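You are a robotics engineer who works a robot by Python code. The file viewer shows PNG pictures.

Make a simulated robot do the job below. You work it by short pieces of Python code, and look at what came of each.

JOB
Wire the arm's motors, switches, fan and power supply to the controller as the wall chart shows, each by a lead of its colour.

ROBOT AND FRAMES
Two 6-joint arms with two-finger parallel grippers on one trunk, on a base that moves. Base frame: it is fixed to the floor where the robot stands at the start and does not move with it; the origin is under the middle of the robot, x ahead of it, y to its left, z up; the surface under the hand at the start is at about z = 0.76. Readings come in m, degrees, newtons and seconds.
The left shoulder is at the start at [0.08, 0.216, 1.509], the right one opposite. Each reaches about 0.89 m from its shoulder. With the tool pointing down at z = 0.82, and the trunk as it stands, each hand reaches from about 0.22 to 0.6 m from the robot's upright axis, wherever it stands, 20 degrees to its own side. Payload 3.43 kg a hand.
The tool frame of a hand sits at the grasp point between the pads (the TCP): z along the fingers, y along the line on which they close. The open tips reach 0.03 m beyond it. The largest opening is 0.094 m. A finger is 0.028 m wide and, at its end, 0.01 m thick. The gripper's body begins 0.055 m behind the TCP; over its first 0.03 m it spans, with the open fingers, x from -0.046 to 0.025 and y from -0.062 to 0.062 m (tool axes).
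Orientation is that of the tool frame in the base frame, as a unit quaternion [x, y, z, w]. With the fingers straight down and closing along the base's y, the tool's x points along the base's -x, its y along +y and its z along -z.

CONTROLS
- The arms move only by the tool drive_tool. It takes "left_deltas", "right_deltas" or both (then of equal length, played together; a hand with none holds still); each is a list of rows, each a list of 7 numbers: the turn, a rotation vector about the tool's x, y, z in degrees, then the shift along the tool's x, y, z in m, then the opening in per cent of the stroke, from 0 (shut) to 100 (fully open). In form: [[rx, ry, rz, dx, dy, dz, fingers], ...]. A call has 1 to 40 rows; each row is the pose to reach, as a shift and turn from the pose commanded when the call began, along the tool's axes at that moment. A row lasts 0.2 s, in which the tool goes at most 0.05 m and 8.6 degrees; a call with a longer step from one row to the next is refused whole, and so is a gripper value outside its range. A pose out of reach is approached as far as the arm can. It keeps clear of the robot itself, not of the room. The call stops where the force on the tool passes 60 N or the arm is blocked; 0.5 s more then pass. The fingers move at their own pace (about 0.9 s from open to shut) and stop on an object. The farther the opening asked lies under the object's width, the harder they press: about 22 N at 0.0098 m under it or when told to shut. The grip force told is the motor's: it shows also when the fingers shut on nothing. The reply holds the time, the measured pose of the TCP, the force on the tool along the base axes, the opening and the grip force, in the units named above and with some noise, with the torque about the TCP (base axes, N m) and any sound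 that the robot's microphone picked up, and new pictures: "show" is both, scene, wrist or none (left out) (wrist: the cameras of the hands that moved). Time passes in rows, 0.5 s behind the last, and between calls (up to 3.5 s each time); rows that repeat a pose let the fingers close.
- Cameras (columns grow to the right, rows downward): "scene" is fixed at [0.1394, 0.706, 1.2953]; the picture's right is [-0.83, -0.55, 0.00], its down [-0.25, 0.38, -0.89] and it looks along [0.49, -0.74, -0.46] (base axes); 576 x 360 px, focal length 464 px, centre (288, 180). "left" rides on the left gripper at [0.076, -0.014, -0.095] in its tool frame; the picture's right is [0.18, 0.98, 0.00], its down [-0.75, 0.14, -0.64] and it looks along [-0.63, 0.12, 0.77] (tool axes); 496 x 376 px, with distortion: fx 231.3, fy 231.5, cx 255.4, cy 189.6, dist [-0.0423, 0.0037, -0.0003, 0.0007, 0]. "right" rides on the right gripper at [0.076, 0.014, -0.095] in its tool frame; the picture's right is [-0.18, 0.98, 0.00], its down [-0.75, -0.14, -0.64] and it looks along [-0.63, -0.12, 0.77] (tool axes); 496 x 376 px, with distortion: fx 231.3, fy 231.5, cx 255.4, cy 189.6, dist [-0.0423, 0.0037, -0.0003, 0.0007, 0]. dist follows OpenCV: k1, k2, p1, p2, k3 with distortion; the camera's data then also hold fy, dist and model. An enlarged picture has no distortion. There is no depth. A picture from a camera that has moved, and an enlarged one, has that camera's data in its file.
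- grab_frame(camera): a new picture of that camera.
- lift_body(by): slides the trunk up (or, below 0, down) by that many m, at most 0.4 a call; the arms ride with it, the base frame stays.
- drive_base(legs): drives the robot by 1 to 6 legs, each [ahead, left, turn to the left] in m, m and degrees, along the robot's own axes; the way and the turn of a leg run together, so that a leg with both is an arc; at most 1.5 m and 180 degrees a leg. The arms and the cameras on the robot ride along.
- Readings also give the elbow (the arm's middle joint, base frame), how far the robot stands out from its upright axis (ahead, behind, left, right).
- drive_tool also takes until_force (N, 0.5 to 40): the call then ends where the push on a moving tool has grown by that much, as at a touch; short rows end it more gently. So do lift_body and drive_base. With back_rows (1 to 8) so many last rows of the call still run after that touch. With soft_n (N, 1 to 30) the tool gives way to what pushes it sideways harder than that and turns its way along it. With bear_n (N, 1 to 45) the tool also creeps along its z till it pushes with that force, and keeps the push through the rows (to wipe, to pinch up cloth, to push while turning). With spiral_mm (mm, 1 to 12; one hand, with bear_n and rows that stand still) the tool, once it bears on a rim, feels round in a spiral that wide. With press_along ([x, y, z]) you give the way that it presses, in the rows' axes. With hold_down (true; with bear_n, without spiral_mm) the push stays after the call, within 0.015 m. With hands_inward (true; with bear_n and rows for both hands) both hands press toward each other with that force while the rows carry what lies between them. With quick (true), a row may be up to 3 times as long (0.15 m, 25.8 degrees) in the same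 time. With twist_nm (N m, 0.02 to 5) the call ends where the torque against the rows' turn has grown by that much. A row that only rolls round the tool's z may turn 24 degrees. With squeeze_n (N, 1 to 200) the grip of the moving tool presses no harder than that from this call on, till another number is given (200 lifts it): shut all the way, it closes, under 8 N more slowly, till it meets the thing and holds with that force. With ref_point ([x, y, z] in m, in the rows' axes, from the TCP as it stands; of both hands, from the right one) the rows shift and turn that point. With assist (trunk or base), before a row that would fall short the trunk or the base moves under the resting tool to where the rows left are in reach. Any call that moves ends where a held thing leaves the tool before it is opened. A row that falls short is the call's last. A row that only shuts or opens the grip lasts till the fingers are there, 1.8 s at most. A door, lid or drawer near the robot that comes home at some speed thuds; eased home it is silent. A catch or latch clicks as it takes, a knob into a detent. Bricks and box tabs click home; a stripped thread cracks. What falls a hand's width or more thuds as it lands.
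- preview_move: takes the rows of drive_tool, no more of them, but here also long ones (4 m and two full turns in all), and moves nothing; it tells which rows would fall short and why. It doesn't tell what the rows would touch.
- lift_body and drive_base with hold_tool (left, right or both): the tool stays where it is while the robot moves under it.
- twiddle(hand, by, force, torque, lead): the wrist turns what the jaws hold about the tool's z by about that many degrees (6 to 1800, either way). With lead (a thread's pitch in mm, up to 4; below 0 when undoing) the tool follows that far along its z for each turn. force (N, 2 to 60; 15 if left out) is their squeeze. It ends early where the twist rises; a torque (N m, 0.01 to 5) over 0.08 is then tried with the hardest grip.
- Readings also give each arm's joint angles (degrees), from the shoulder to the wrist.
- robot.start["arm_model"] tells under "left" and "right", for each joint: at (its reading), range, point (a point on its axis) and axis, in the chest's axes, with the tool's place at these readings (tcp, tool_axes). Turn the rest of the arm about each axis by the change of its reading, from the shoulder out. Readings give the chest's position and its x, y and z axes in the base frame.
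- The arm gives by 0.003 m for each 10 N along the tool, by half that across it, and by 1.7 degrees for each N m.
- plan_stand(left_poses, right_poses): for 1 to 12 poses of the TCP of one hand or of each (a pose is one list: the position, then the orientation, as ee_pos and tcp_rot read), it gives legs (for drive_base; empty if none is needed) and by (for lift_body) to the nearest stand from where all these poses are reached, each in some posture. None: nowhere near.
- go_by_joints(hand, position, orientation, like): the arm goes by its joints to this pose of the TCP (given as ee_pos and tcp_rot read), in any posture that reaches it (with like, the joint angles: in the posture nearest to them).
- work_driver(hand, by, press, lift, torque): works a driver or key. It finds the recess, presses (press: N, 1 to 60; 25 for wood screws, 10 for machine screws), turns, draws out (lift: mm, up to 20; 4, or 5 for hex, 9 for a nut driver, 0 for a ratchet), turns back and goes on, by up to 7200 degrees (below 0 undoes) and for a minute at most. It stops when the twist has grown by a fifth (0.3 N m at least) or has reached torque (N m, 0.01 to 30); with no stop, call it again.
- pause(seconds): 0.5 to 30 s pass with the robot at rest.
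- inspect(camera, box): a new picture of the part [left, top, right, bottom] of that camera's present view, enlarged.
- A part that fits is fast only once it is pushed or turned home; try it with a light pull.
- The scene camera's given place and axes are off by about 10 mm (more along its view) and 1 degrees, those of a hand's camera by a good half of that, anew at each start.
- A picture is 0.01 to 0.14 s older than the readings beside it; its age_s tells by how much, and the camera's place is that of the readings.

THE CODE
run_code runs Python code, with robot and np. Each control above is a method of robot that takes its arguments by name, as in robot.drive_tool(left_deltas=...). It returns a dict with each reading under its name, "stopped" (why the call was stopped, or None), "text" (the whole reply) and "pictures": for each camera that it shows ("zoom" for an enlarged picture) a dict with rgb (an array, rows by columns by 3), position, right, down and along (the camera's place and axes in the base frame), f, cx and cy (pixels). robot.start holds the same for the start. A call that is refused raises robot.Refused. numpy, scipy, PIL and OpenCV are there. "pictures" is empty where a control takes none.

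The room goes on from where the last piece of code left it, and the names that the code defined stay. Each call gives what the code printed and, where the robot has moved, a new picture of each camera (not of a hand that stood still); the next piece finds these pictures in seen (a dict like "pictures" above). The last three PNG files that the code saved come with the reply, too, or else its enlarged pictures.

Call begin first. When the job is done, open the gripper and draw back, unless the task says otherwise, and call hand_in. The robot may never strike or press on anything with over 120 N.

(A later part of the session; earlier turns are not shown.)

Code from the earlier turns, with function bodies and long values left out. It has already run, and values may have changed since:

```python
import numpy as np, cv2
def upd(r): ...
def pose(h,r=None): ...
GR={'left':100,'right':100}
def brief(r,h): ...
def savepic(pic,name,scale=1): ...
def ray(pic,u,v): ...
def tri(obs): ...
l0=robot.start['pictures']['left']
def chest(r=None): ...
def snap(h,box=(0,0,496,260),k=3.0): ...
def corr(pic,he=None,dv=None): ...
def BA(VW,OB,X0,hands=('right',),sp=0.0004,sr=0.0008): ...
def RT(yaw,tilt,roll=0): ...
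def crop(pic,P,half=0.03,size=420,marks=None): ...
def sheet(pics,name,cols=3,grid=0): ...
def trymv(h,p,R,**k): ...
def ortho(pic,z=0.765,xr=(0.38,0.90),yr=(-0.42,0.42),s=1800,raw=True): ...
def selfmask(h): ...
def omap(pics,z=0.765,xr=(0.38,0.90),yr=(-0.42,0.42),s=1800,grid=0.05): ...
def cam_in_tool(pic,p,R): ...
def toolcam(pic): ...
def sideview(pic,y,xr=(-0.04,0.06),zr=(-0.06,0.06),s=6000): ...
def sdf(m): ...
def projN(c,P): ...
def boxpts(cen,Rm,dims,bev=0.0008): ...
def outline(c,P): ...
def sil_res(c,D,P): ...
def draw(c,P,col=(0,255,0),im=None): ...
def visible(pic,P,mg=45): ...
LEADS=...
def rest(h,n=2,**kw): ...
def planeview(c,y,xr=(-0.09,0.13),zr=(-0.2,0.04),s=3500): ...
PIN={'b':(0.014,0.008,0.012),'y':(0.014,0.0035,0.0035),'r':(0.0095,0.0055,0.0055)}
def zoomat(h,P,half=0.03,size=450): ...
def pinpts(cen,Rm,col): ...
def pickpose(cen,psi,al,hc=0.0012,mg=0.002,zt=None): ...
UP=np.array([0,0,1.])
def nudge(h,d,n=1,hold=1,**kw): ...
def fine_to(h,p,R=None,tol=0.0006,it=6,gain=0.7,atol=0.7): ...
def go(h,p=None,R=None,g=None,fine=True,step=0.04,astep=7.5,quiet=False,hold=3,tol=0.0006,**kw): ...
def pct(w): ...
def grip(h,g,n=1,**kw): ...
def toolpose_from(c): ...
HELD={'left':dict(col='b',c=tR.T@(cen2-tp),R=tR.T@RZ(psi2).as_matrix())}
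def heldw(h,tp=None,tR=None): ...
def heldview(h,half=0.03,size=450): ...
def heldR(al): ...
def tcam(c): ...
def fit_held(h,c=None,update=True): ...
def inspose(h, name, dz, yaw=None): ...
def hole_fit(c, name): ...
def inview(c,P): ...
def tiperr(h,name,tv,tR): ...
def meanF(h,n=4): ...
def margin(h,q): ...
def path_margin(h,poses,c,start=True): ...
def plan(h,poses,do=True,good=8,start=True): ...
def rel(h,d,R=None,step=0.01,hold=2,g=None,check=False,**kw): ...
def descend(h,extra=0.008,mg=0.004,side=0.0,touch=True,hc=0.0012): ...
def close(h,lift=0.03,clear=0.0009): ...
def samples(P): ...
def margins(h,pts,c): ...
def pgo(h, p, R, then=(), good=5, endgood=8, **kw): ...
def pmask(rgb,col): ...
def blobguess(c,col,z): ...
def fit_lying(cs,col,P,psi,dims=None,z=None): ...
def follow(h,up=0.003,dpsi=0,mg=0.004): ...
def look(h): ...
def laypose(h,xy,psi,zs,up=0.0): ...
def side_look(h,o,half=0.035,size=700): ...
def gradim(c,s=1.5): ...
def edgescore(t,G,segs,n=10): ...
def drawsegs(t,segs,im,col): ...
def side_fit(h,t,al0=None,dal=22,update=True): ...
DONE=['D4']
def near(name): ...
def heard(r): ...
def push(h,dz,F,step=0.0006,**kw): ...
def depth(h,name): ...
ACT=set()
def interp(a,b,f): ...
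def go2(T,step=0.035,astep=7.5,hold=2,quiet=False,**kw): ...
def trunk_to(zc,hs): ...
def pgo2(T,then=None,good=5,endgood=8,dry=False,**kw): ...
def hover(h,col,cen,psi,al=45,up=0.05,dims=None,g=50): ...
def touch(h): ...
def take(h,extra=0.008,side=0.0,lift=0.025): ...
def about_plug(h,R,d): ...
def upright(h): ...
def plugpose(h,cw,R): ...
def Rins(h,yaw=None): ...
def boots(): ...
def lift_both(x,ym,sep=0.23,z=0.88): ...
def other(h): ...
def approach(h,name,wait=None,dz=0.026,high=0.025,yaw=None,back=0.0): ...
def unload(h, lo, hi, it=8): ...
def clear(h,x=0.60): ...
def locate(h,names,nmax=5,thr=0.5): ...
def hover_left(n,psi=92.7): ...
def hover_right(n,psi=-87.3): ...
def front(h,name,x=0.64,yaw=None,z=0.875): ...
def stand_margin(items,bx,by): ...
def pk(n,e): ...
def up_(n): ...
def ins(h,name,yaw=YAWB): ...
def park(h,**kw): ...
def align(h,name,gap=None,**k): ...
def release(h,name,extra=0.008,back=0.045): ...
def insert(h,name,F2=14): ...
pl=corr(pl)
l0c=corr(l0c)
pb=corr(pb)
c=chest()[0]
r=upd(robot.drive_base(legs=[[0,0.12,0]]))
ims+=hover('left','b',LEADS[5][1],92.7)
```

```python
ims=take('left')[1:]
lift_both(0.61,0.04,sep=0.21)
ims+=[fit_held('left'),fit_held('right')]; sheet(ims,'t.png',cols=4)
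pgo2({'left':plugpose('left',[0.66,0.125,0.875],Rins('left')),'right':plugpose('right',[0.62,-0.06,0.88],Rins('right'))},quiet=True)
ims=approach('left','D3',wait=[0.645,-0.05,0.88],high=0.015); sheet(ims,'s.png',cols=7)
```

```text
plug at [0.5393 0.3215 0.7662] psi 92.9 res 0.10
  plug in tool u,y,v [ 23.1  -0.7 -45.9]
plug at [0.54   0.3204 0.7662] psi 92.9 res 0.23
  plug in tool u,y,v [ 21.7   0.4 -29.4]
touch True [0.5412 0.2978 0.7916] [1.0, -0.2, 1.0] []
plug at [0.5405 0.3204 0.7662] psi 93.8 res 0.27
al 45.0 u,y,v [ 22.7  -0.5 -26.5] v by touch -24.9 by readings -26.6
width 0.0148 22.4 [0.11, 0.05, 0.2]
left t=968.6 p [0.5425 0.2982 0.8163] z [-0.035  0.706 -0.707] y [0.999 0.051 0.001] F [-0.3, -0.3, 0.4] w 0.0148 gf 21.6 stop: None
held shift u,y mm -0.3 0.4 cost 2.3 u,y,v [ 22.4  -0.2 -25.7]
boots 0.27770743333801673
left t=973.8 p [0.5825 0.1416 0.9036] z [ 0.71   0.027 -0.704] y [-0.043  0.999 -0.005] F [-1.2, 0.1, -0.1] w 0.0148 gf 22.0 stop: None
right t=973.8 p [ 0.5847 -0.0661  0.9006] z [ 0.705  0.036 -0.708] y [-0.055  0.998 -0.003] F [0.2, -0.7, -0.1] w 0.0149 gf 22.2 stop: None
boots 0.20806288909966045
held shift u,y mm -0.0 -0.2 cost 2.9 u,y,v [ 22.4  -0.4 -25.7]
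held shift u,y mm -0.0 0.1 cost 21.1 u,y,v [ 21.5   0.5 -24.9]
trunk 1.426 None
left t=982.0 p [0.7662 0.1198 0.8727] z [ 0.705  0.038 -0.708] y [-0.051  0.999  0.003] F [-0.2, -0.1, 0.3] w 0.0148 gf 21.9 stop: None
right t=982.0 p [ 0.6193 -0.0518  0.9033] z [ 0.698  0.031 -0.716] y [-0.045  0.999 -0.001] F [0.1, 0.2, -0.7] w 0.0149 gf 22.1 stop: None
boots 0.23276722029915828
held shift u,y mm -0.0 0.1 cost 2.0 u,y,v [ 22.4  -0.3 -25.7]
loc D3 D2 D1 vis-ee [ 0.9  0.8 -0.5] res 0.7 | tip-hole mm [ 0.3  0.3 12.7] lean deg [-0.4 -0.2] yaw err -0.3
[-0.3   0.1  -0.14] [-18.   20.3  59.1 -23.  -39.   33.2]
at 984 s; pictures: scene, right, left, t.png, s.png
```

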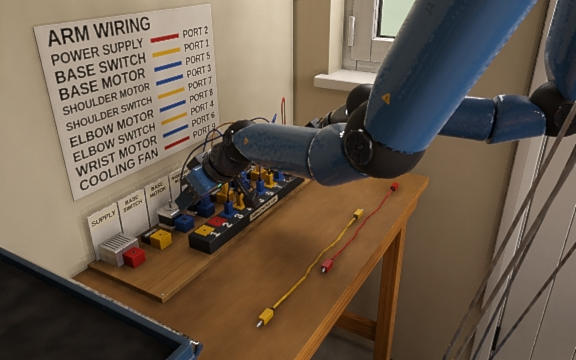

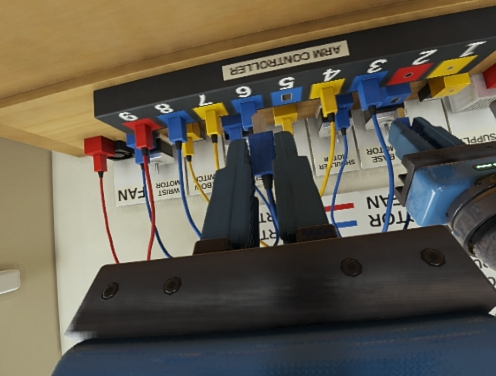

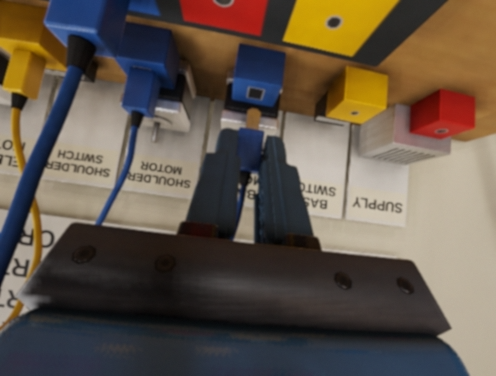

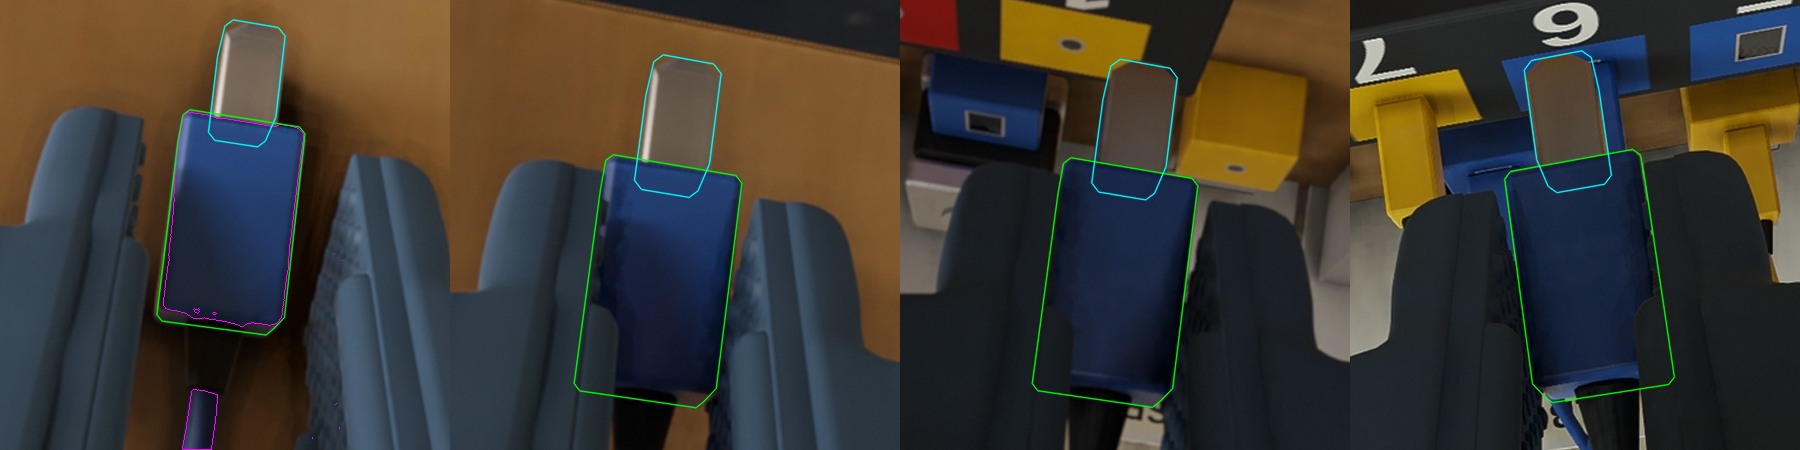

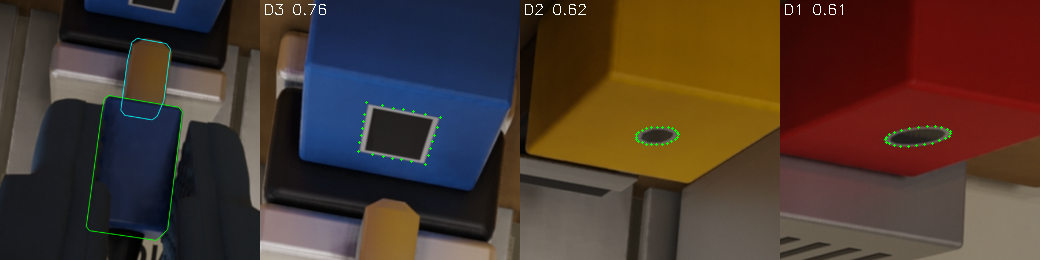

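```python
ok=insert('left','D3'); c,im=heldview('left'); sheet([im],'t.png')
if ok:
    release('left','D3')
    r=pgo2({'left':([0.61,0.135,0.90],pose('left')[1])},step=0.02,until_force=5,hold=0,quiet=True); assert not r['stopped']
    park('left'); front('right','P5',x=0.66)
    ims=approach('right','P5',high=0.015); sheet(ims,'s.png',cols=7)
```

```text
loc D3 D2 D1 vis-ee [ 0.9  0.8 -0.5] res 0.7 | tip-hole mm [ 0.3  0.4 12.6] lean deg [-0.4 -0.2] yaw err -0.3
loc D3 P1 D2 D1 vis-ee [ 0.8 -0.4 -0.9] res 0.8 | tip-hole mm [0.1 0.5 6.1] lean deg [-0.5 -0.2] yaw err -0.3
push moved [  1.   -0.8 -14.4] F [1.1, -0.5, 0.0] w 0.0148 | force stop [] []
loc P1 P2 D2 D1 vis-ee [ 0.1  0.6 -0.8] res 0.5 | tip-hole mm [ 0.9  0.4 -8. ] lean deg [ 0.1 -0.4] yaw err -0.3
push moved [-0.1  0.7 -6.9] F [-0.4, -1.1, 10.5] w 0.0148 | None ['heard: snap'] []
loc P1 P2 vis-ee [-0.3 -0.6  0.1] res 0.6 | tip-hole mm [  0.8   0.3 -13.7] lean deg [ 0.6 -0.1] yaw err -0.1
snap True depth 13.7 of 13.0 F [-1.25 -0.49 11.68]
  F [-0.15 -1.13 -3.35] z 0.8326 steps 4
  rose 2.0 mm under -3.4 N
  F [-0.46  0.46  0.23] z 0.8325 steps 2
Traceback (most recent call last):
  File "code94", line 4, in <module>
    release('left','D3')
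    ~~~~~~~^^^^^^^^^^^^^
  File "code88", line 4, in release
    if dz>0.002 or F[2]>-1.0: raise RuntimeError('not fast')
                              ^^^^^^^^^^^^^^^^^^^^^^^^^^^^^^
RuntimeError: not fast
at 1006 s; pictures: scene, left, t.png
```

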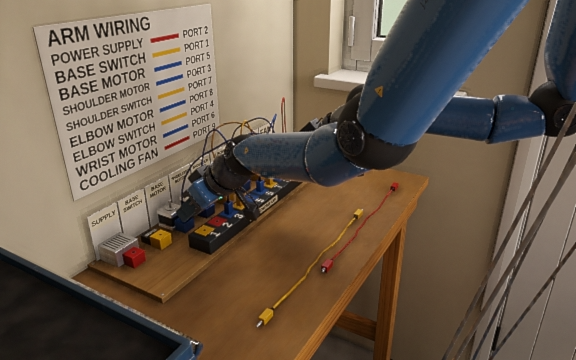

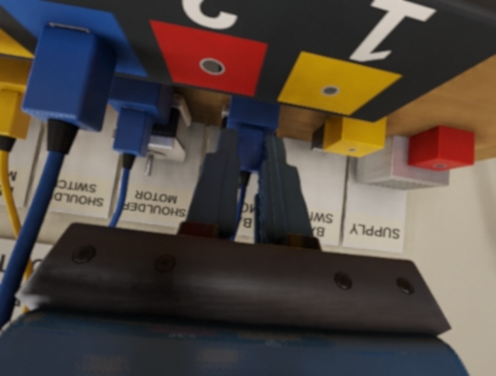

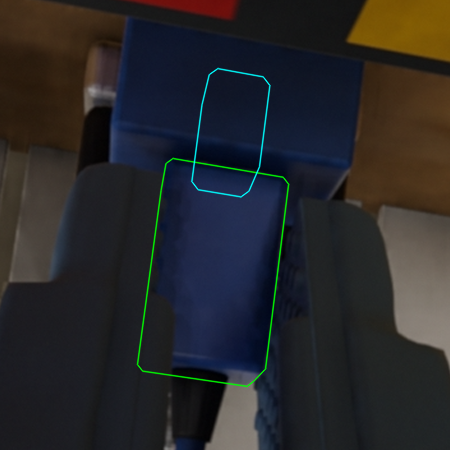

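```python
d=depth('left','D3'); c,im=heldview('left'); sheet([im],'t.png'); print(d,meanF('left'))
```

```text
loc P1 P2 vis-ee [-0.4  1.2 -1.2] res 1.0 | tip-hole mm [  0.6   0.2 -13.5] lean deg [-0.2 -0.3] yaw err 0.1
0.013526631840819703 [-0.18  0.31  0.76]
at 1007 s; pictures: scene, t.png
```

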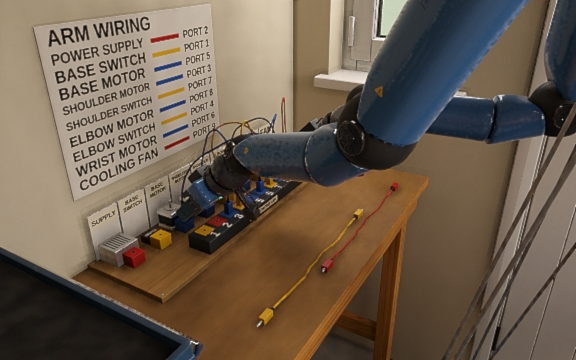

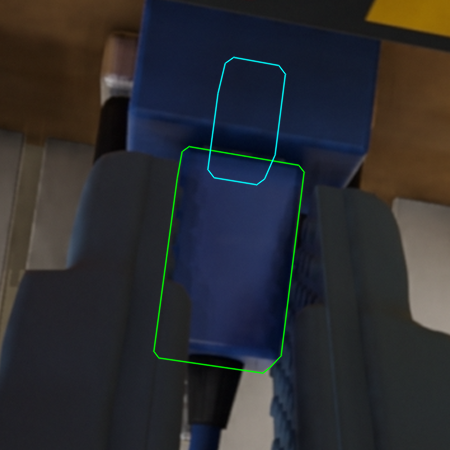

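```python
def letgo(h,name,extra=0.008,back=0.045):
    grip(h,pct(HELD[h]['dims'][1]+extra),n=3); DONE.append(name); ACT.discard(h)
    p,R=pose(h); r=rel(h,-back*R.apply([0,0,1])+0.008*UP,step=0.01,until_force=5); print(heard(r)); brief(r,h)
def release(h,name,extra=0.008):
    F=unload(h,-4.0,-1.2); d=depth(h,name); unload(h,-1.5,2.5)
    if d<PIN[HELD[h]['col']][0]-0.0015 or F[2]>-1.0: raise RuntimeError('not fast')
    letgo(h,name,extra)
letgo('left','D3')
r=pgo2({'left':([0.61,0.135,0.90],pose('left')[1])},step=0.02,until_force=5,hold=0,quiet=True); assert not r['stopped']
park('left'); front('right','P5',x=0.66)
ims=approach('right','P5',high=0.015); sheet(ims,'s.png',cols=7)
```

```text
[]
left t=1010.9 p [0.7361 0.1193 0.8698] z [ 0.703  0.037 -0.711] y [-0.052  0.999  0.   ] F [-0.6, 0.5, -0.8] w 0.0239 gf 0.2 stop: None
right t=1023.7 p [ 0.7039 -0.0216  0.8771] z [ 0.7    0.03  -0.714] y [-0.046  0.999 -0.004] F [0.6, 0.0, 0.5] w 0.0149 gf 21.9 stop: None
held shift u,y mm -0.0 0.0 cost 1.0 u,y,v [ 21.5   0.5 -24.9]
loc P5 P2 vis-ee [ 0.5  0.6 -1. ] res 1.1 | tip-hole mm [-0.5  0.1 12.3] lean deg [0.3 0. ] yaw err -0.2
[-0.06 -0.01 -0.07] [-20.8   8.4  76.4 -18.9 -42.8  27.1]
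at 1026 s; pictures: scene, right, left, s.png
```

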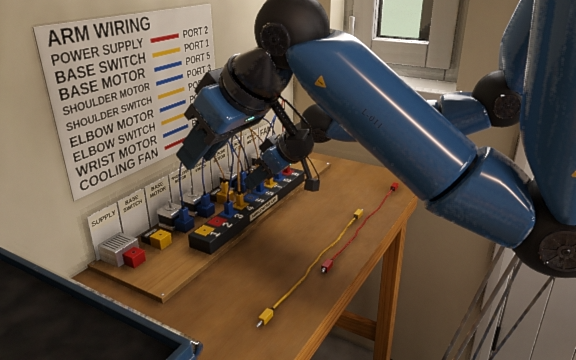

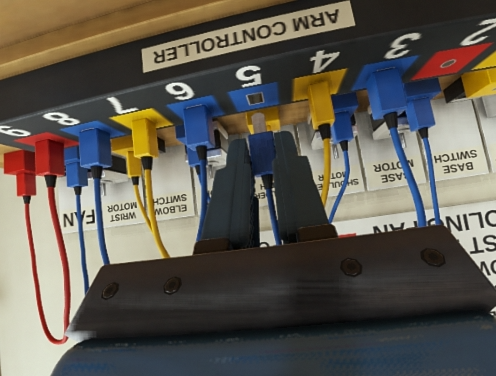

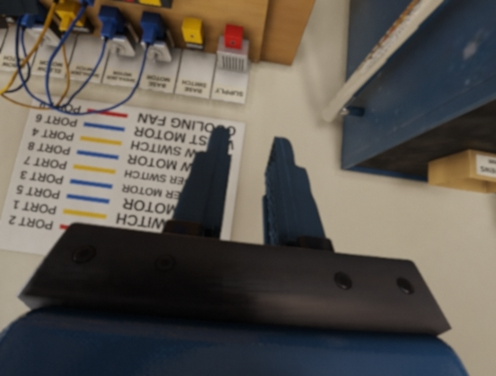

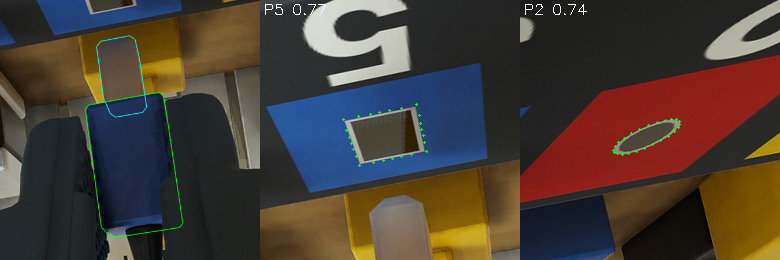

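```python
ok=insert('right','P5'); c,im=heldview('right'); sheet([im],'t.png')
if ok:
    release('right','P5',extra=0.007); clear('right')
    GR['right']=50; ims=hover_right(7); sheet(ims,'s.png')
```

```text
loc P5 P2 vis-ee [ 0.6  0.6 -1.1] res 1.2 | tip-hole mm [-0.5  0.1 12.2] lean deg [0.3 0. ] yaw err -0.2
loc P5 P2 vis-ee [ 0.3  0.4 -0.7] res 0.7 | tip-hole mm [ 0.7 -0.5  5.4] lean deg [0.3 0.1] yaw err -0.2
loc P5 P2 vis-ee [-0.5  0.1 -1.3] res 1.2 | tip-hole mm [0.1 0.3 5.2] lean deg [0.3 0.1] yaw err -0.3
push moved [ -2.2  -0.6 -12.7] F [-0.4, -1.8, 0.4] w 0.0149 | force stop [] []
loc P2 vis-ee [ 0.2 -0.2 -0.4] res 0.6 | tip-hole mm [-1.4 -0.5 -6.6] lean deg [0.4 0. ] yaw err -0.3
push moved [-0.2 -1.3 -6.4] F [-2.4, -3.1, 13.3] w 0.0149 | None ['heard: snap'] []
loc P2 vis-ee [-0.4  0.9 -0.7] res 0.7 | tip-hole mm [ -1.4  -0.8 -12.9] lean deg [1.2 0.1] yaw err -0.2
snap True depth 12.9 of 13.0 F [-3.02 -2.59 12.57]
  F [-0.31 -0.03 -1.87] z 0.8383 steps 3
loc P2 vis-ee [-0.7  0.6 -1.8] res 2.0 | tip-hole mm [ -0.8  -0.2 -13.1] lean deg [0.3 0.1] yaw err -0.2
  F [1.44 1.07 0.42] z 0.8382 steps 1
[]
right t=1051.3 p [ 0.6699 -0.0236  0.8783] z [ 0.704  0.03  -0.709] y [-0.048  0.999 -0.005] F [0.5, 0.5, -1.0] w 0.0227 gf 0.1 stop: None
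right t=1059.3 p [ 0.5131 -0.119   0.84  ] z [ 0.038 -0.708 -0.705] y [-0.999 -0.051 -0.002] F [-0.2, -0.2, 1.4] w 0.0469 gf 0.1 stop: None
plug at [ 0.5161 -0.1433  0.766 ] psi -87.3 res 0.22
  plug in tool u,y,v [ 24.    1.5 -75.5] hand psi -87.0
at 1059 s; pictures: scene, right, t.png, s.png
```

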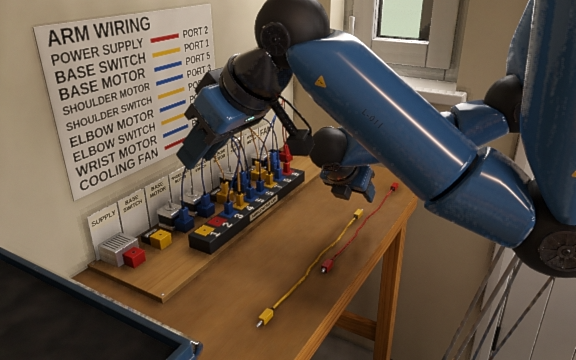

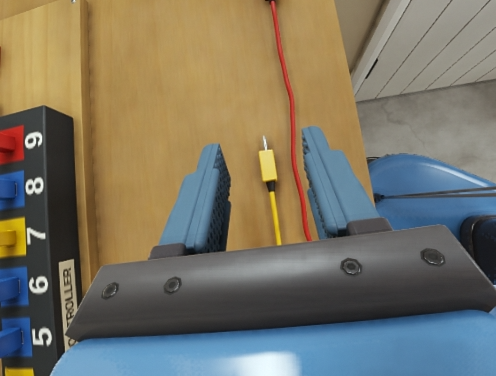

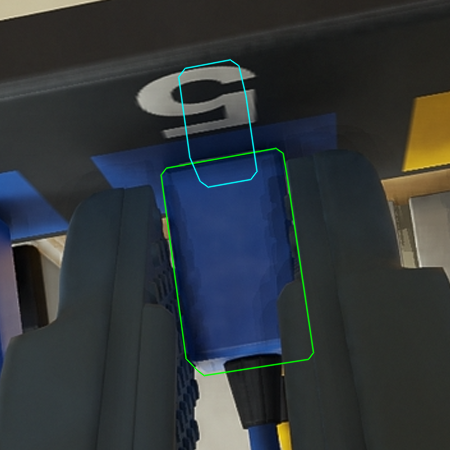

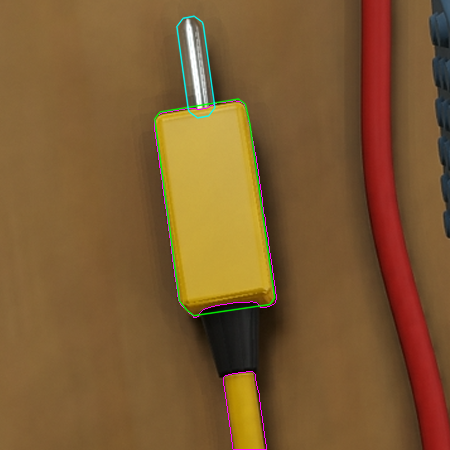

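```python
ims=take('right',extra=0.007,side=-0.001)[1:]; upright('right')
GR['left']=50
ims+=hover_left(7); ims+=take('left')[1:]; sheet(ims,'t.png',cols=3)
lift_both(0.61,0.085,sep=0.21)
fit_held('left'); fit_held('right')
ims=approach('left','D2',wait=[0.645,0.02,0.88],high=0.015); sheet(ims,'s.png',cols=7)
```

```text
plug at [ 0.5155 -0.1424  0.766 ] psi -88.6 res 0.17
  plug in tool u,y,v [ 22.   -0.5 -44.8]
plug at [ 0.5161 -0.1432  0.766 ] psi -88.4 res 0.19
  plug in tool u,y,v [ 21.8  -1.8 -29.7]
touch True [ 0.5172 -0.1213  0.7912] [0.0, -0.5, 0.2] []
plug at [ 0.5152 -0.1419  0.766 ] psi -88.3 res 0.18
al 45.2 u,y,v [ 22.5  -1.9 -25.9] v by touch -25.2 by readings -26.5
width 0.0109 22.2 [-0.16, -0.21, 0.11]
right t=1068.9 p [ 0.5159 -0.1196  0.8175] z [ 0.016 -0.706 -0.708] y [-1.    -0.023  0.   ] F [-0.6, 0.6, -0.2] w 0.0109 gf 22.0 stop: None
held shift u,y mm -0.7 -0.1 cost 6.1 u,y,v [ 21.8   0.6 -25.8]
right t=1071.0 p [ 0.5156 -0.1272  0.8357] z [ 0.003  0.    -1.   ] y [-1.    -0.027 -0.003] F [-0.4, 0.6, -0.5] w 0.0109 gf 22.4 stop: None
left t=1075.6 p [0.4962 0.2195 0.8435] z [-0.028  0.706 -0.708] y [0.999 0.042 0.002] F [0.1, -0.3, 1.3] w 0.0471 gf 0.1 stop: None
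plug at [0.4976 0.2418 0.766 ] psi 94.0 res 0.33
  plug in tool u,y,v [ 20.6  -1.4 -78. ] hand psi 92.8
plug at [0.4979 0.2418 0.766 ] psi 93.1 res 0.22
  plug in tool u,y,v [ 22.   -0.5 -44.6]
plug at [0.4967 0.2407 0.766 ] psi 94.3 res 0.15
  plug in tool u,y,v [ 21.8   0.1 -29.7]
touch True [0.4986 0.2184 0.7915] [-0.4, 1.0, 1.0] []
plug at [0.4976 0.2411 0.766 ] psi 94.3 res 0.14
al 45.1 u,y,v [ 22.2  -0.7 -26.8] v by touch -25.1 by readings -26.2
width 0.0111 22.1 [-0.14, 0.03, -0.11]
left t=1085.5 p [0.4965 0.2191 0.8169] z [-0.049  0.705 -0.708] y [ 0.998  0.062 -0.008] F [0.3, 0.3, 0.2] w 0.0111 gf 21.8 stop: None
held shift u,y mm -0.5 0.1 cost 4.1 u,y,v [ 21.7  -0.5 -25.7]
boots 0.2770777039273075
left t=1091.0 p [0.5836 0.1886 0.9047] z [ 0.712  0.034 -0.702] y [-0.048  0.999 -0.   ] F [0.7, 0.5, 0.3] w 0.0111 gf 22.2 stop: None
right t=1091.0 p [ 0.5852 -0.0218  0.9026] z [ 0.704  0.039 -0.709] y [-0.055  0.999  0.001] F [0.9, 0.8, -0.6] w 0.0109 gf 21.9 stop: None
boots 0.21133185247677846
held shift u,y mm -0.1 -0.1 cost 1.4 u,y,v [ 21.6  -0.6 -25.7]
held shift u,y mm -0.3 0.2 cost 1.8 u,y,v [ 21.5   0.8 -25.8]
left t=1098.8 p [0.7628 0.1917 0.87  ] z [ 0.705  0.03  -0.708] y [-0.048  0.999 -0.005] F [0.6, -0.1, -0.6] w 0.0111 gf 22.2 stop: None
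right t=1098.8 p [0.6195 0.0205 0.9009] z [ 0.708  0.038 -0.705] y [-0.048  0.999  0.006] F [0.5, 0.6, 0.0] w 0.0109 gf 22.4 stop: None
boots 0.22839225361070362
held shift u,y mm -0.0 0.2 cost 1.2 u,y,v [ 21.6  -0.4 -25.7]
loc D2 D1 vis-ee [ 1.1  0.2 -0.5] res 0.7 | tip-hole mm [ 1.1  0.  11.1] lean deg [ 0.1 -0.1] yaw err -0.1
[ 0.   -0.09  0.18] [ -9.7  16.3  64.2 -14.8 -36.8  20.8]
at 1101 s; pictures: scene, right, left, t.png, s.png
```

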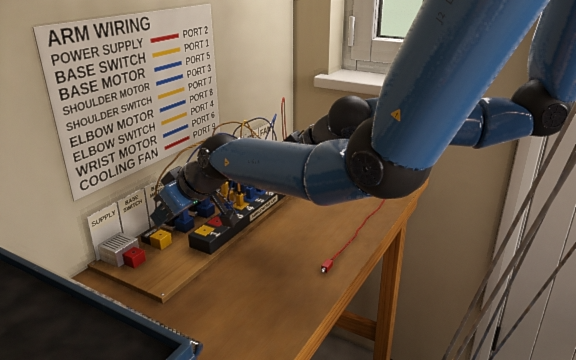

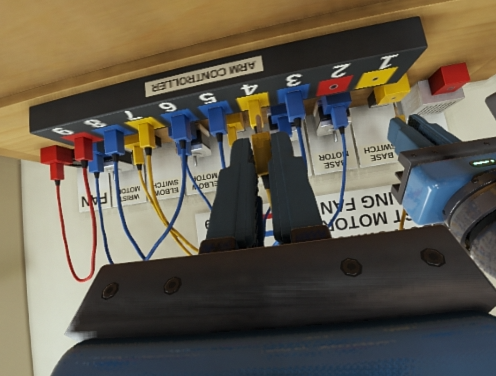

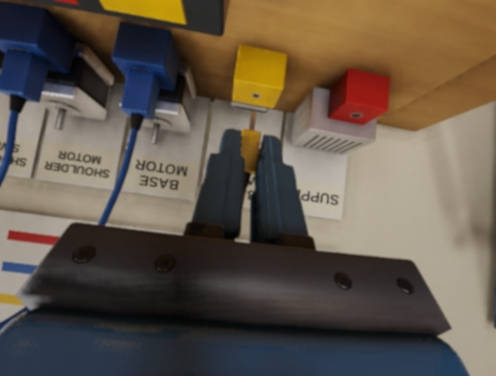

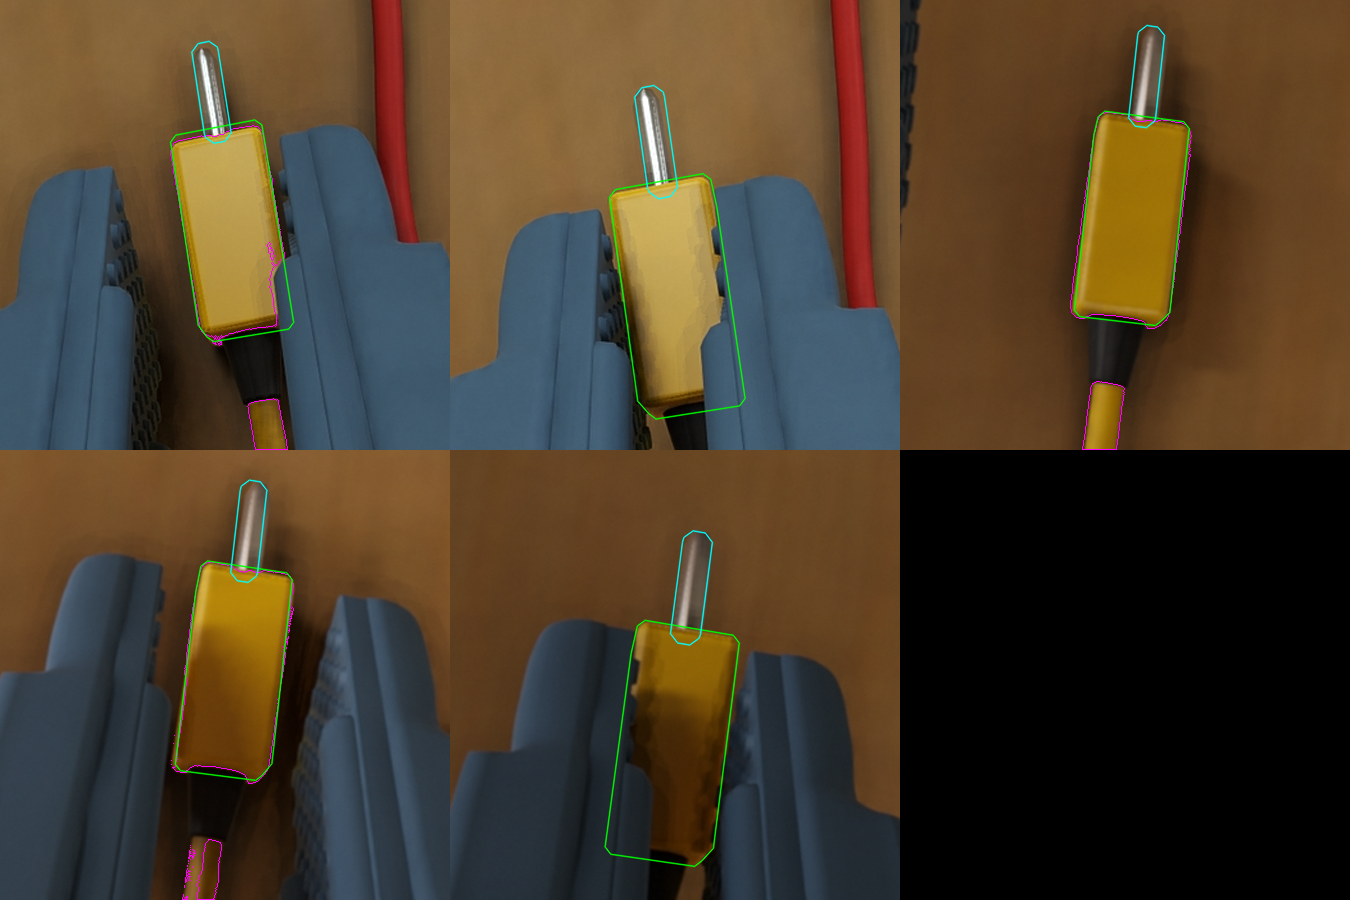

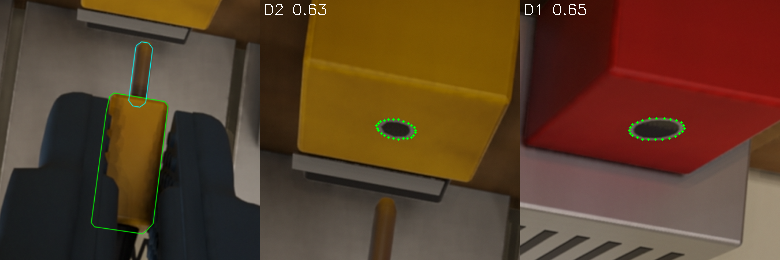

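```python
ok=insert('left','D2'); c,im=heldview('left'); sheet([im],'t.png')
if ok:
    release('left','D2')
    r=pgo2({'left':([0.61,0.21,0.90],pose('left')[1])},step=0.02,until_force=5,hold=0,quiet=True); assert not r['stopped']
    c=chest()[0]; go2({'left':([0.52,0.335,c[2]-0.35],RT(0,42))},hold=0,quiet=True); front('right','P1',x=0.655)
    ims=approach('right','P1',high=0.015); sheet(ims,'s.png',cols=7)
```

```text
loc D2 D1 vis-ee [ 1.1  0.2 -0.5] res 0.7 | tip-hole mm [ 1.  0. 11.] lean deg [ 0.1 -0.1] yaw err -0.1
loc D2 D1 vis-ee [1.  0.5 0.3] res 0.8 | tip-hole mm [ 0.1 -0.7  4.1] lean deg [ 0.3 -0.1] yaw err -0.1
loc D2 D1 vis-ee [-0.2  0.7 -0.7] res 0.8 | tip-hole mm [0.2 0.1 4.3] lean deg [ 0.2 -0.1] yaw err -0.1
push moved [ -1.   -0.9 -12.8] F [0.7, 0.0, -0.1] w 0.0111 | force stop [] []
loc P1 D1 vis-ee [ 0.7  1.  -0.2] res 1.0 | tip-hole mm [ 0.2 -0.1 -7.9] lean deg [0.3 0.2] yaw err 0.1
push moved [ 0.1  1.9 -5.1] F [-2.7, 1.7, 11.3] w 0.0111 | None ['heard: snap'] []
loc P1 D1 vis-ee [ 0.4 -0.8 -1.1] res 1.1 | tip-hole mm [  0.4  -0.1 -13.8] lean deg [ 0.6 -0. ] yaw err 0.2
snap True depth 13.8 of 13.5 F [-3.56  1.85 10.86]
  F [ 0.48  1.11 -1.75] z 0.8317 steps 4
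loc P1 D1 vis-ee [ 0.3 -0.8 -0.9] res 1.6 | tip-hole mm [  0.2  -0.1 -13.6] lean deg [-0. -0.] yaw err 0.1
  F [-2.09  1.69  0.77] z 0.8309 steps 1
[]
left t=1126.5 p [0.7316 0.1904 0.8726] z [ 0.707  0.034 -0.706] y [-0.045  0.999  0.003] F [0.4, 0.1, -0.5] w 0.02 gf 0.1 stop: None
right t=1142.3 p [0.6946 0.1372 0.8778] z [ 0.709  0.032 -0.705] y [-0.049  0.999 -0.003] F [0.2, -0.3, -0.5] w 0.0109 gf 21.9 stop: None
held shift u,y mm 0.1 -0.3 cost 1.3 u,y,v [ 21.6   0.5 -25.8]
loc P1 P2 D1 vis-ee [ 0.9  0.5 -1.1] res 0.9 | tip-hole mm [-0.9  1.6 10.7] lean deg [-0.2 -0.1] yaw err -0.1
[ 0.07 -0.02 -0.35] [-39.7  22.6  56.  -36.4 -46.1  54.9]
at 1145 s; pictures: scene, right, left, t.png, s.png
```

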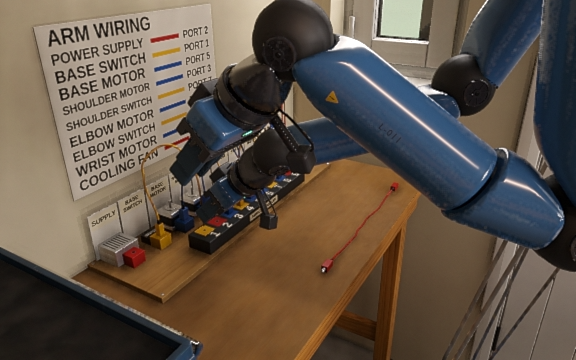

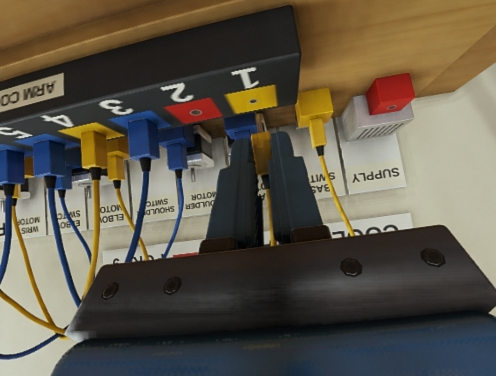

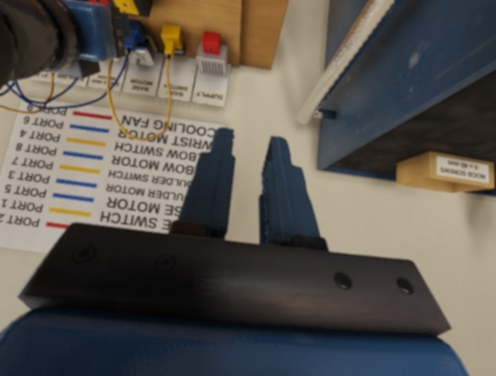

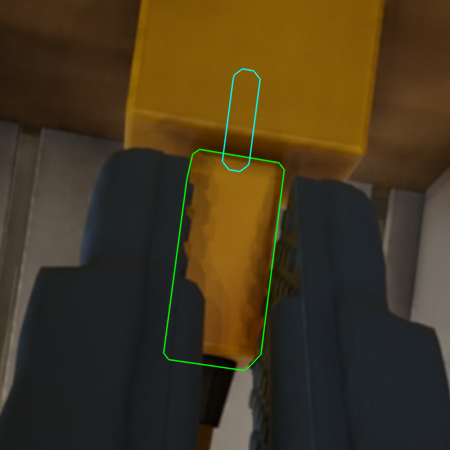

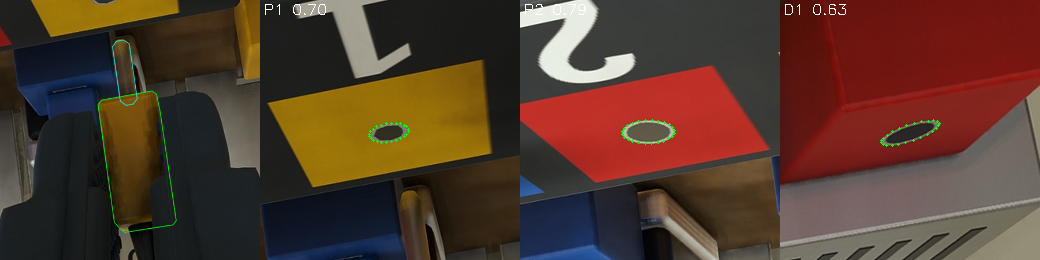

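```python
ok=insert('right','P1'); c,im=heldview('right'); sheet([im],'t.png')
if ok:
    release('right','P1'); clear('right')
    c=chest()[0]; go2({'right':([0.54,-0.14,c[2]-0.38],RT(0,35))},hold=0,quiet=True)
    r=upd(robot.drive_base(legs=[[0,-0.115,0]])); print(r['stopped'],r['robot x, y, heading'],r['stands out'],heard(r))
    GR['right']=50; ims=hover_right(8); sheet(ims,'s.png')
```

```text
loc P1 P2 D1 vis-ee [ 0.9  0.4 -1. ] res 0.9 | tip-hole mm [-0.9  1.6 10.7] lean deg [-0.2 -0.1] yaw err -0.1
loc P1 P2 D1 vis-ee [ 0.9  1.3 -0.9] res 1.2 | tip-hole mm [-0.2  0.8  5.3] lean deg [-0.1 -0.1] yaw err -0.1
loc P1 P2 D1 vis-ee [ 0.6  1.2 -0.6] res 0.7 | tip-hole mm [-0.4 -0.1  3.4] lean deg [-0.1 -0.2] yaw err -0.1
push moved [  0.    0.1 -10.7] F [1.2, 0.3, 0.1] w 0.0109 | force stop [] []
loc P2 D1 vis-ee [ 0.8  1.  -1.1] res 1.7 | tip-hole mm [-0.2 -0.1 -7.9] lean deg [-0.1 -0.1] yaw err -0.1
push moved [-0.3 -0.3 -6.3] F [0.1, -1.8, 1.6] w 0.0109 | force stop ['heard: snap'] []
loc P2 D1 vis-ee [ 1.4  1.4 -0.6] res 1.4 | tip-hole mm [  0.2  -0.2 -13.6] lean deg [ 0.  -0.2] yaw err -0.2
snap True depth 13.6 of 13.5 F [-1.98 -2.31  3.49]
  F [-0.56  0.66 -1.88] z 0.8373 steps 1
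loc P2 D1 vis-ee [ 1.1  1.4 -0.6] res 1.2 | tip-hole mm [ -0.1  -0.2 -13.6] lean deg [-0.2 -0.1] yaw err -0.0
  F [-1.21 -0.17 -0.08] z 0.8373 steps 1
[]
right t=1166.0 p [0.6625 0.1371 0.8769] z [ 0.707  0.032 -0.707] y [-0.049  0.999 -0.003] F [0.0, -1.7, 0.3] w 0.0201 gf 0.0 stop: None
None [0.1012, -0.0652, -0.1] [0.47, 0.377, 0.372, 0.371] []
right t=1177.9 p [ 0.4988 -0.2978  0.8401] z [ 0.036 -0.707 -0.706] y [-0.999 -0.049 -0.001] F [-0.5, -0.5, -0.5] w 0.0468 gf 0.0 stop: None
plug at [ 0.499  -0.3171  0.7665] psi -87.0 res 0.05
  plug in tool u,y,v [ 19.6  -1.3 -73.5] hand psi -87.2
at 1178 s; pictures: scene, right, left, t.png, s.png
```

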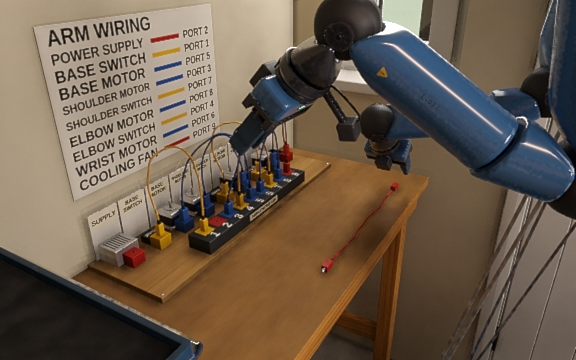

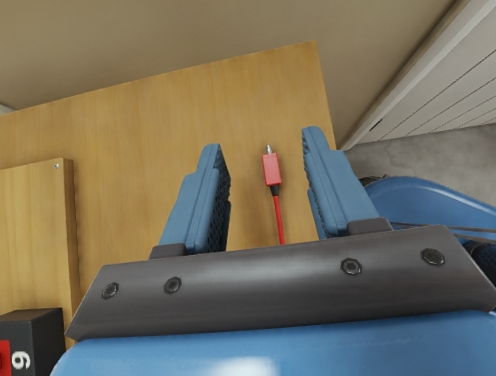

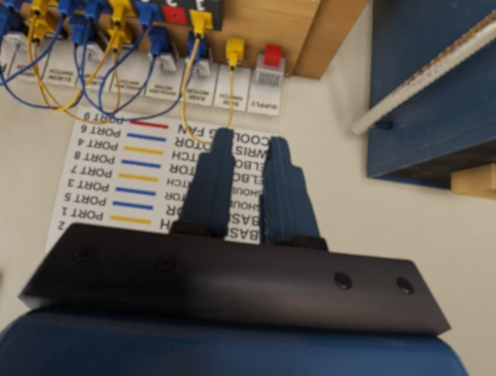

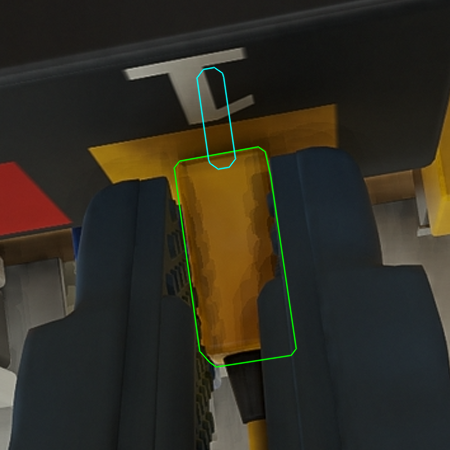

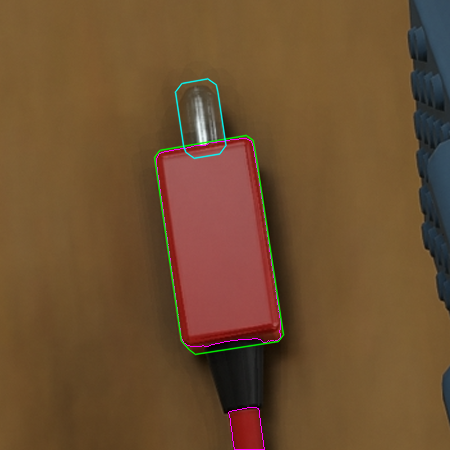

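```python
ims=take('right')[1:]; upright('right')
GR['left']=50
ims+=hover_left(8); ims+=take('left')[1:]; sheet(ims,'t.png',cols=3)
lift_both(0.59,-0.05,sep=0.22)
sheet([fit_held('left'),fit_held('right')],'s.png')
```

```text
plug at [ 0.4976 -0.3163  0.7665] psi -87.0 res 0.08
  plug in tool u,y,v [ 21.4  -0.2 -44.3]
plug at [ 0.4974 -0.3167  0.7665] psi -87.1 res 0.13
  plug in tool u,y,v [ 22.3   1.4 -30.5]
touch True [ 0.4967 -0.2937  0.7906] [-0.4, -0.5, 1.3] []
plug at [ 0.4986 -0.3172  0.7665] psi -87.2 res 0.16
al 44.8 u,y,v [ 22.2   1.9 -26.1] v by touch -24.6 by readings -26.2
width 0.012 21.8 [-0.15, 0.21, 0.71]
right t=1188.0 p [ 0.4949 -0.2946  0.8176] z [ 0.041 -0.707 -0.706] y [-0.998 -0.058 -0.   ] F [-0.3, 0.3, 0.2] w 0.012 gf 22.3 stop: None
held shift u,y mm -0.4 -0.5 cost 1.8 u,y,v [ 21.8   0.2 -25.4]
right t=1189.9 p [ 0.4975 -0.3027  0.834 ] z [ 0.  0. -1.] y [-0.999 -0.051  0.   ] F [-0.5, 0.1, 0.0] w 0.012 gf 22.2 stop: None
trunk 1.4492 None
left t=1195.5 p [0.4819 0.0434 0.8444] z [-0.034  0.709 -0.705] y [ 0.999  0.048 -0.   ] F [-0.6, -0.6, 0.9] w 0.0469 gf 0.0 stop: None
plug at [0.4806 0.068  0.7665] psi 92.7 res 0.10
  plug in tool u,y,v [ 23.2   1.7 -77.5] hand psi 93.1
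plug at [0.4805 0.068  0.7665] psi 92.1 res 0.08
  plug in tool u,y,v [ 21.5   0.2 -42.3]
plug at [0.4805 0.0676 0.7665] psi 92.7 res 0.07
  plug in tool u,y,v [ 21.7  -0.8 -31.9]
touch True [0.4794 0.0427 0.7912] [-1.3, 0.4, 2.2] []
plug at [0.4808 0.0689 0.7665] psi 93.3 res 0.08
al 44.9 u,y,v [ 22.6  -0.3 -25. ] v by touch -24.6 by readings -25.3
width 0.0122 22.1 [-0.19, -0.22, -0.22]
left t=1205.4 p [0.4789 0.0444 0.817 ] z [-0.03   0.707 -0.706] y [ 0.999  0.04  -0.002] F [-0.5, -0.5, -0.3] w 0.0122 gf 21.5 stop: None
held shift u,y mm -0.0 0.0 cost 2.7 u,y,v [ 22.6  -0.6 -24.9]
boots 0.2769702521375037
left t=1211.1 p [0.5657 0.057  0.9025] z [ 0.702  0.025 -0.711] y [-0.043  0.999 -0.007] F [0.2, -0.5, 0.4] w 0.0123 gf 22.2 stop: None
right t=1211.1 p [ 0.564  -0.1606  0.9038] z [ 0.705  0.031 -0.708] y [-0.045  0.999 -0.001] F [0.2, -0.2, -0.4] w 0.012 gf 21.8 stop: None
boots 0.21833814912258465
held shift u,y mm 0.2 -0.2 cost 7.3 u,y,v [ 22.8  -0.8 -24.9]
held shift u,y mm -0.0 0.0 cost 13.2 u,y,v [ 21.8   0.2 -25.4]
at 1211 s; pictures: scene, right, left, t.png, s.png
```

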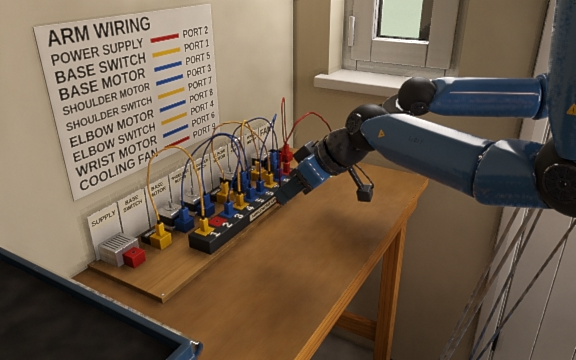

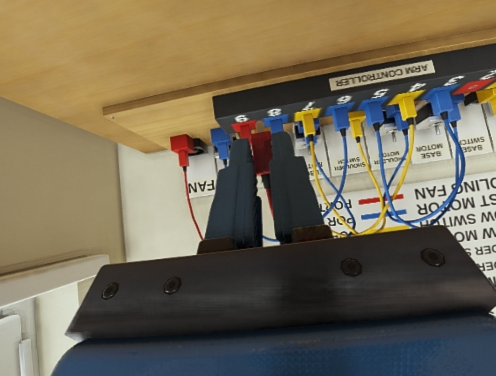

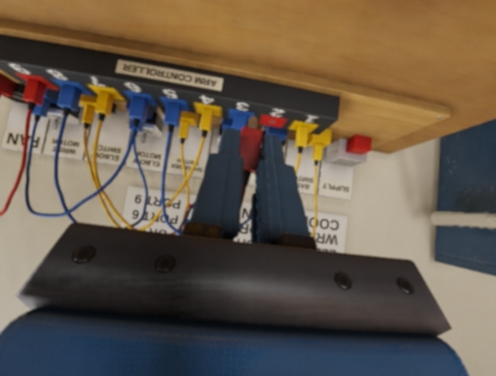

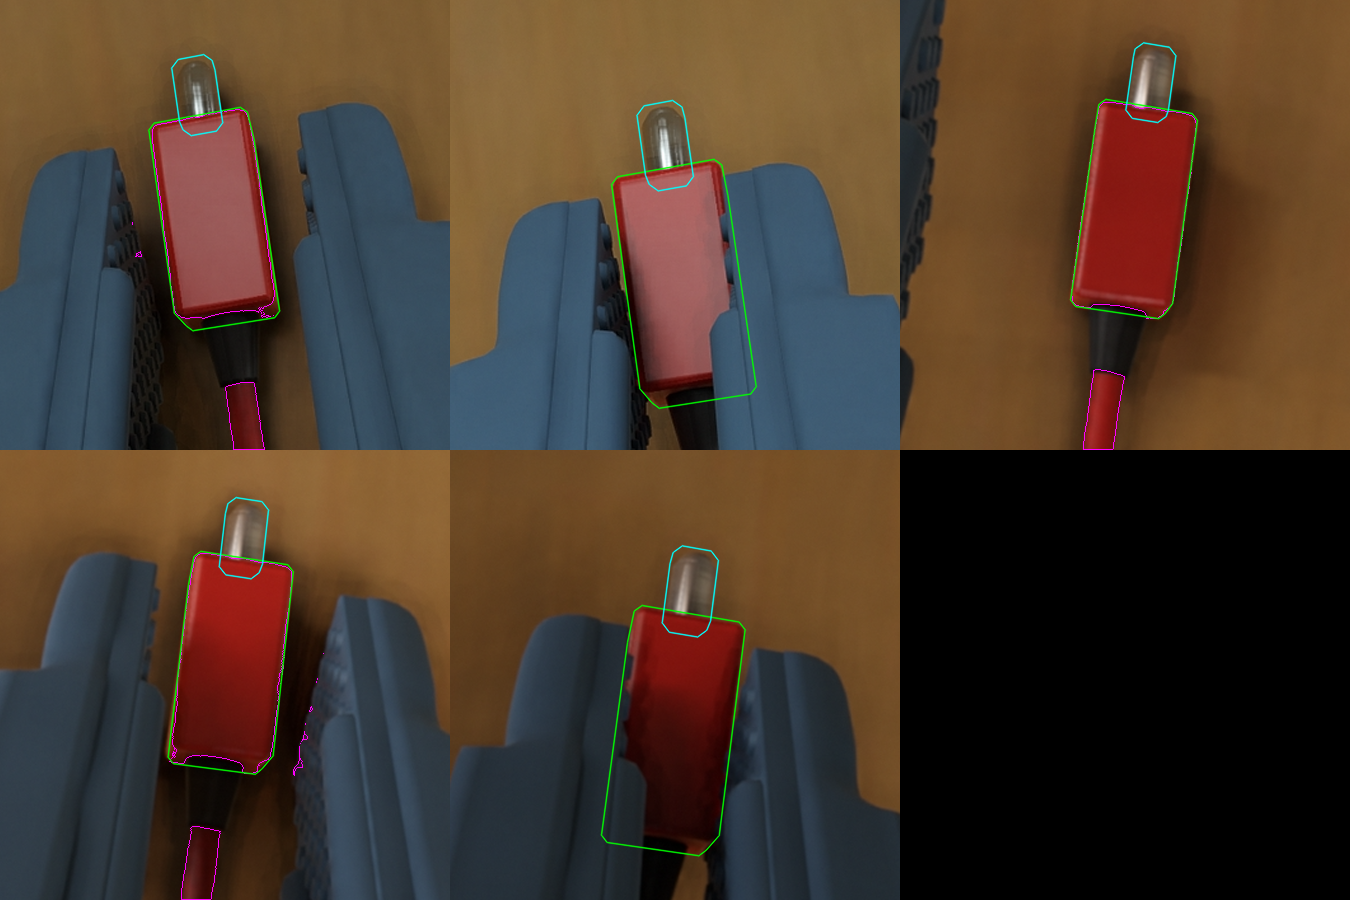

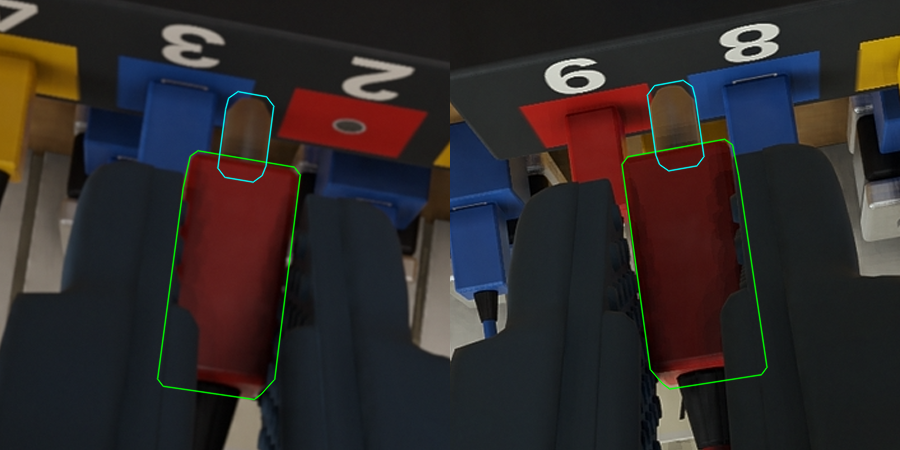

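```python
r=upd(robot.drive_base(legs=[[0,0.08,0]])); print(r['stopped'],r['robot x, y, heading'],heard(r))
pgo2({'left':plugpose('left',[0.65,0.258,0.875],Rins('left')),'right':plugpose('right',[0.61,0.065,0.88],Rins('right'))},quiet=True)
ims=approach('left','D1',wait=[0.65,0.09,0.88],high=0.015,dz=0.022); sheet(ims,'s.png',cols=7)
```

```text
None [0.1021, 0.0131, 0.2] []
left t=1221.2 p [0.7609 0.261  0.8708] z [ 0.707  0.03  -0.707] y [-0.046  0.999 -0.004] F [-1.0, -0.3, 0.4] w 0.0122 gf 21.8 stop: None
right t=1221.2 p [0.6254 0.0874 0.9013] z [ 0.707  0.033 -0.707] y [-0.048  0.999 -0.   ] F [1.1, 0.8, -0.5] w 0.012 gf 22.1 stop: None
boots 0.2272226293718473
held shift u,y mm -0.0 0.3 cost 3.4 u,y,v [ 22.8  -0.5 -24.9]
loc D1 vis-ee [ 0.6 -0.7 -1.7] res 1.6 | tip-hole mm [1.8 0.2 9.8] lean deg [ 0.2 -0.3] yaw err -0.1
[-0.01  0.02 -0.2 ] [  3.6  16.8  58.6   1.5 -30.3  -1.8]
at 1224 s; pictures: scene, right, left, s.png
```

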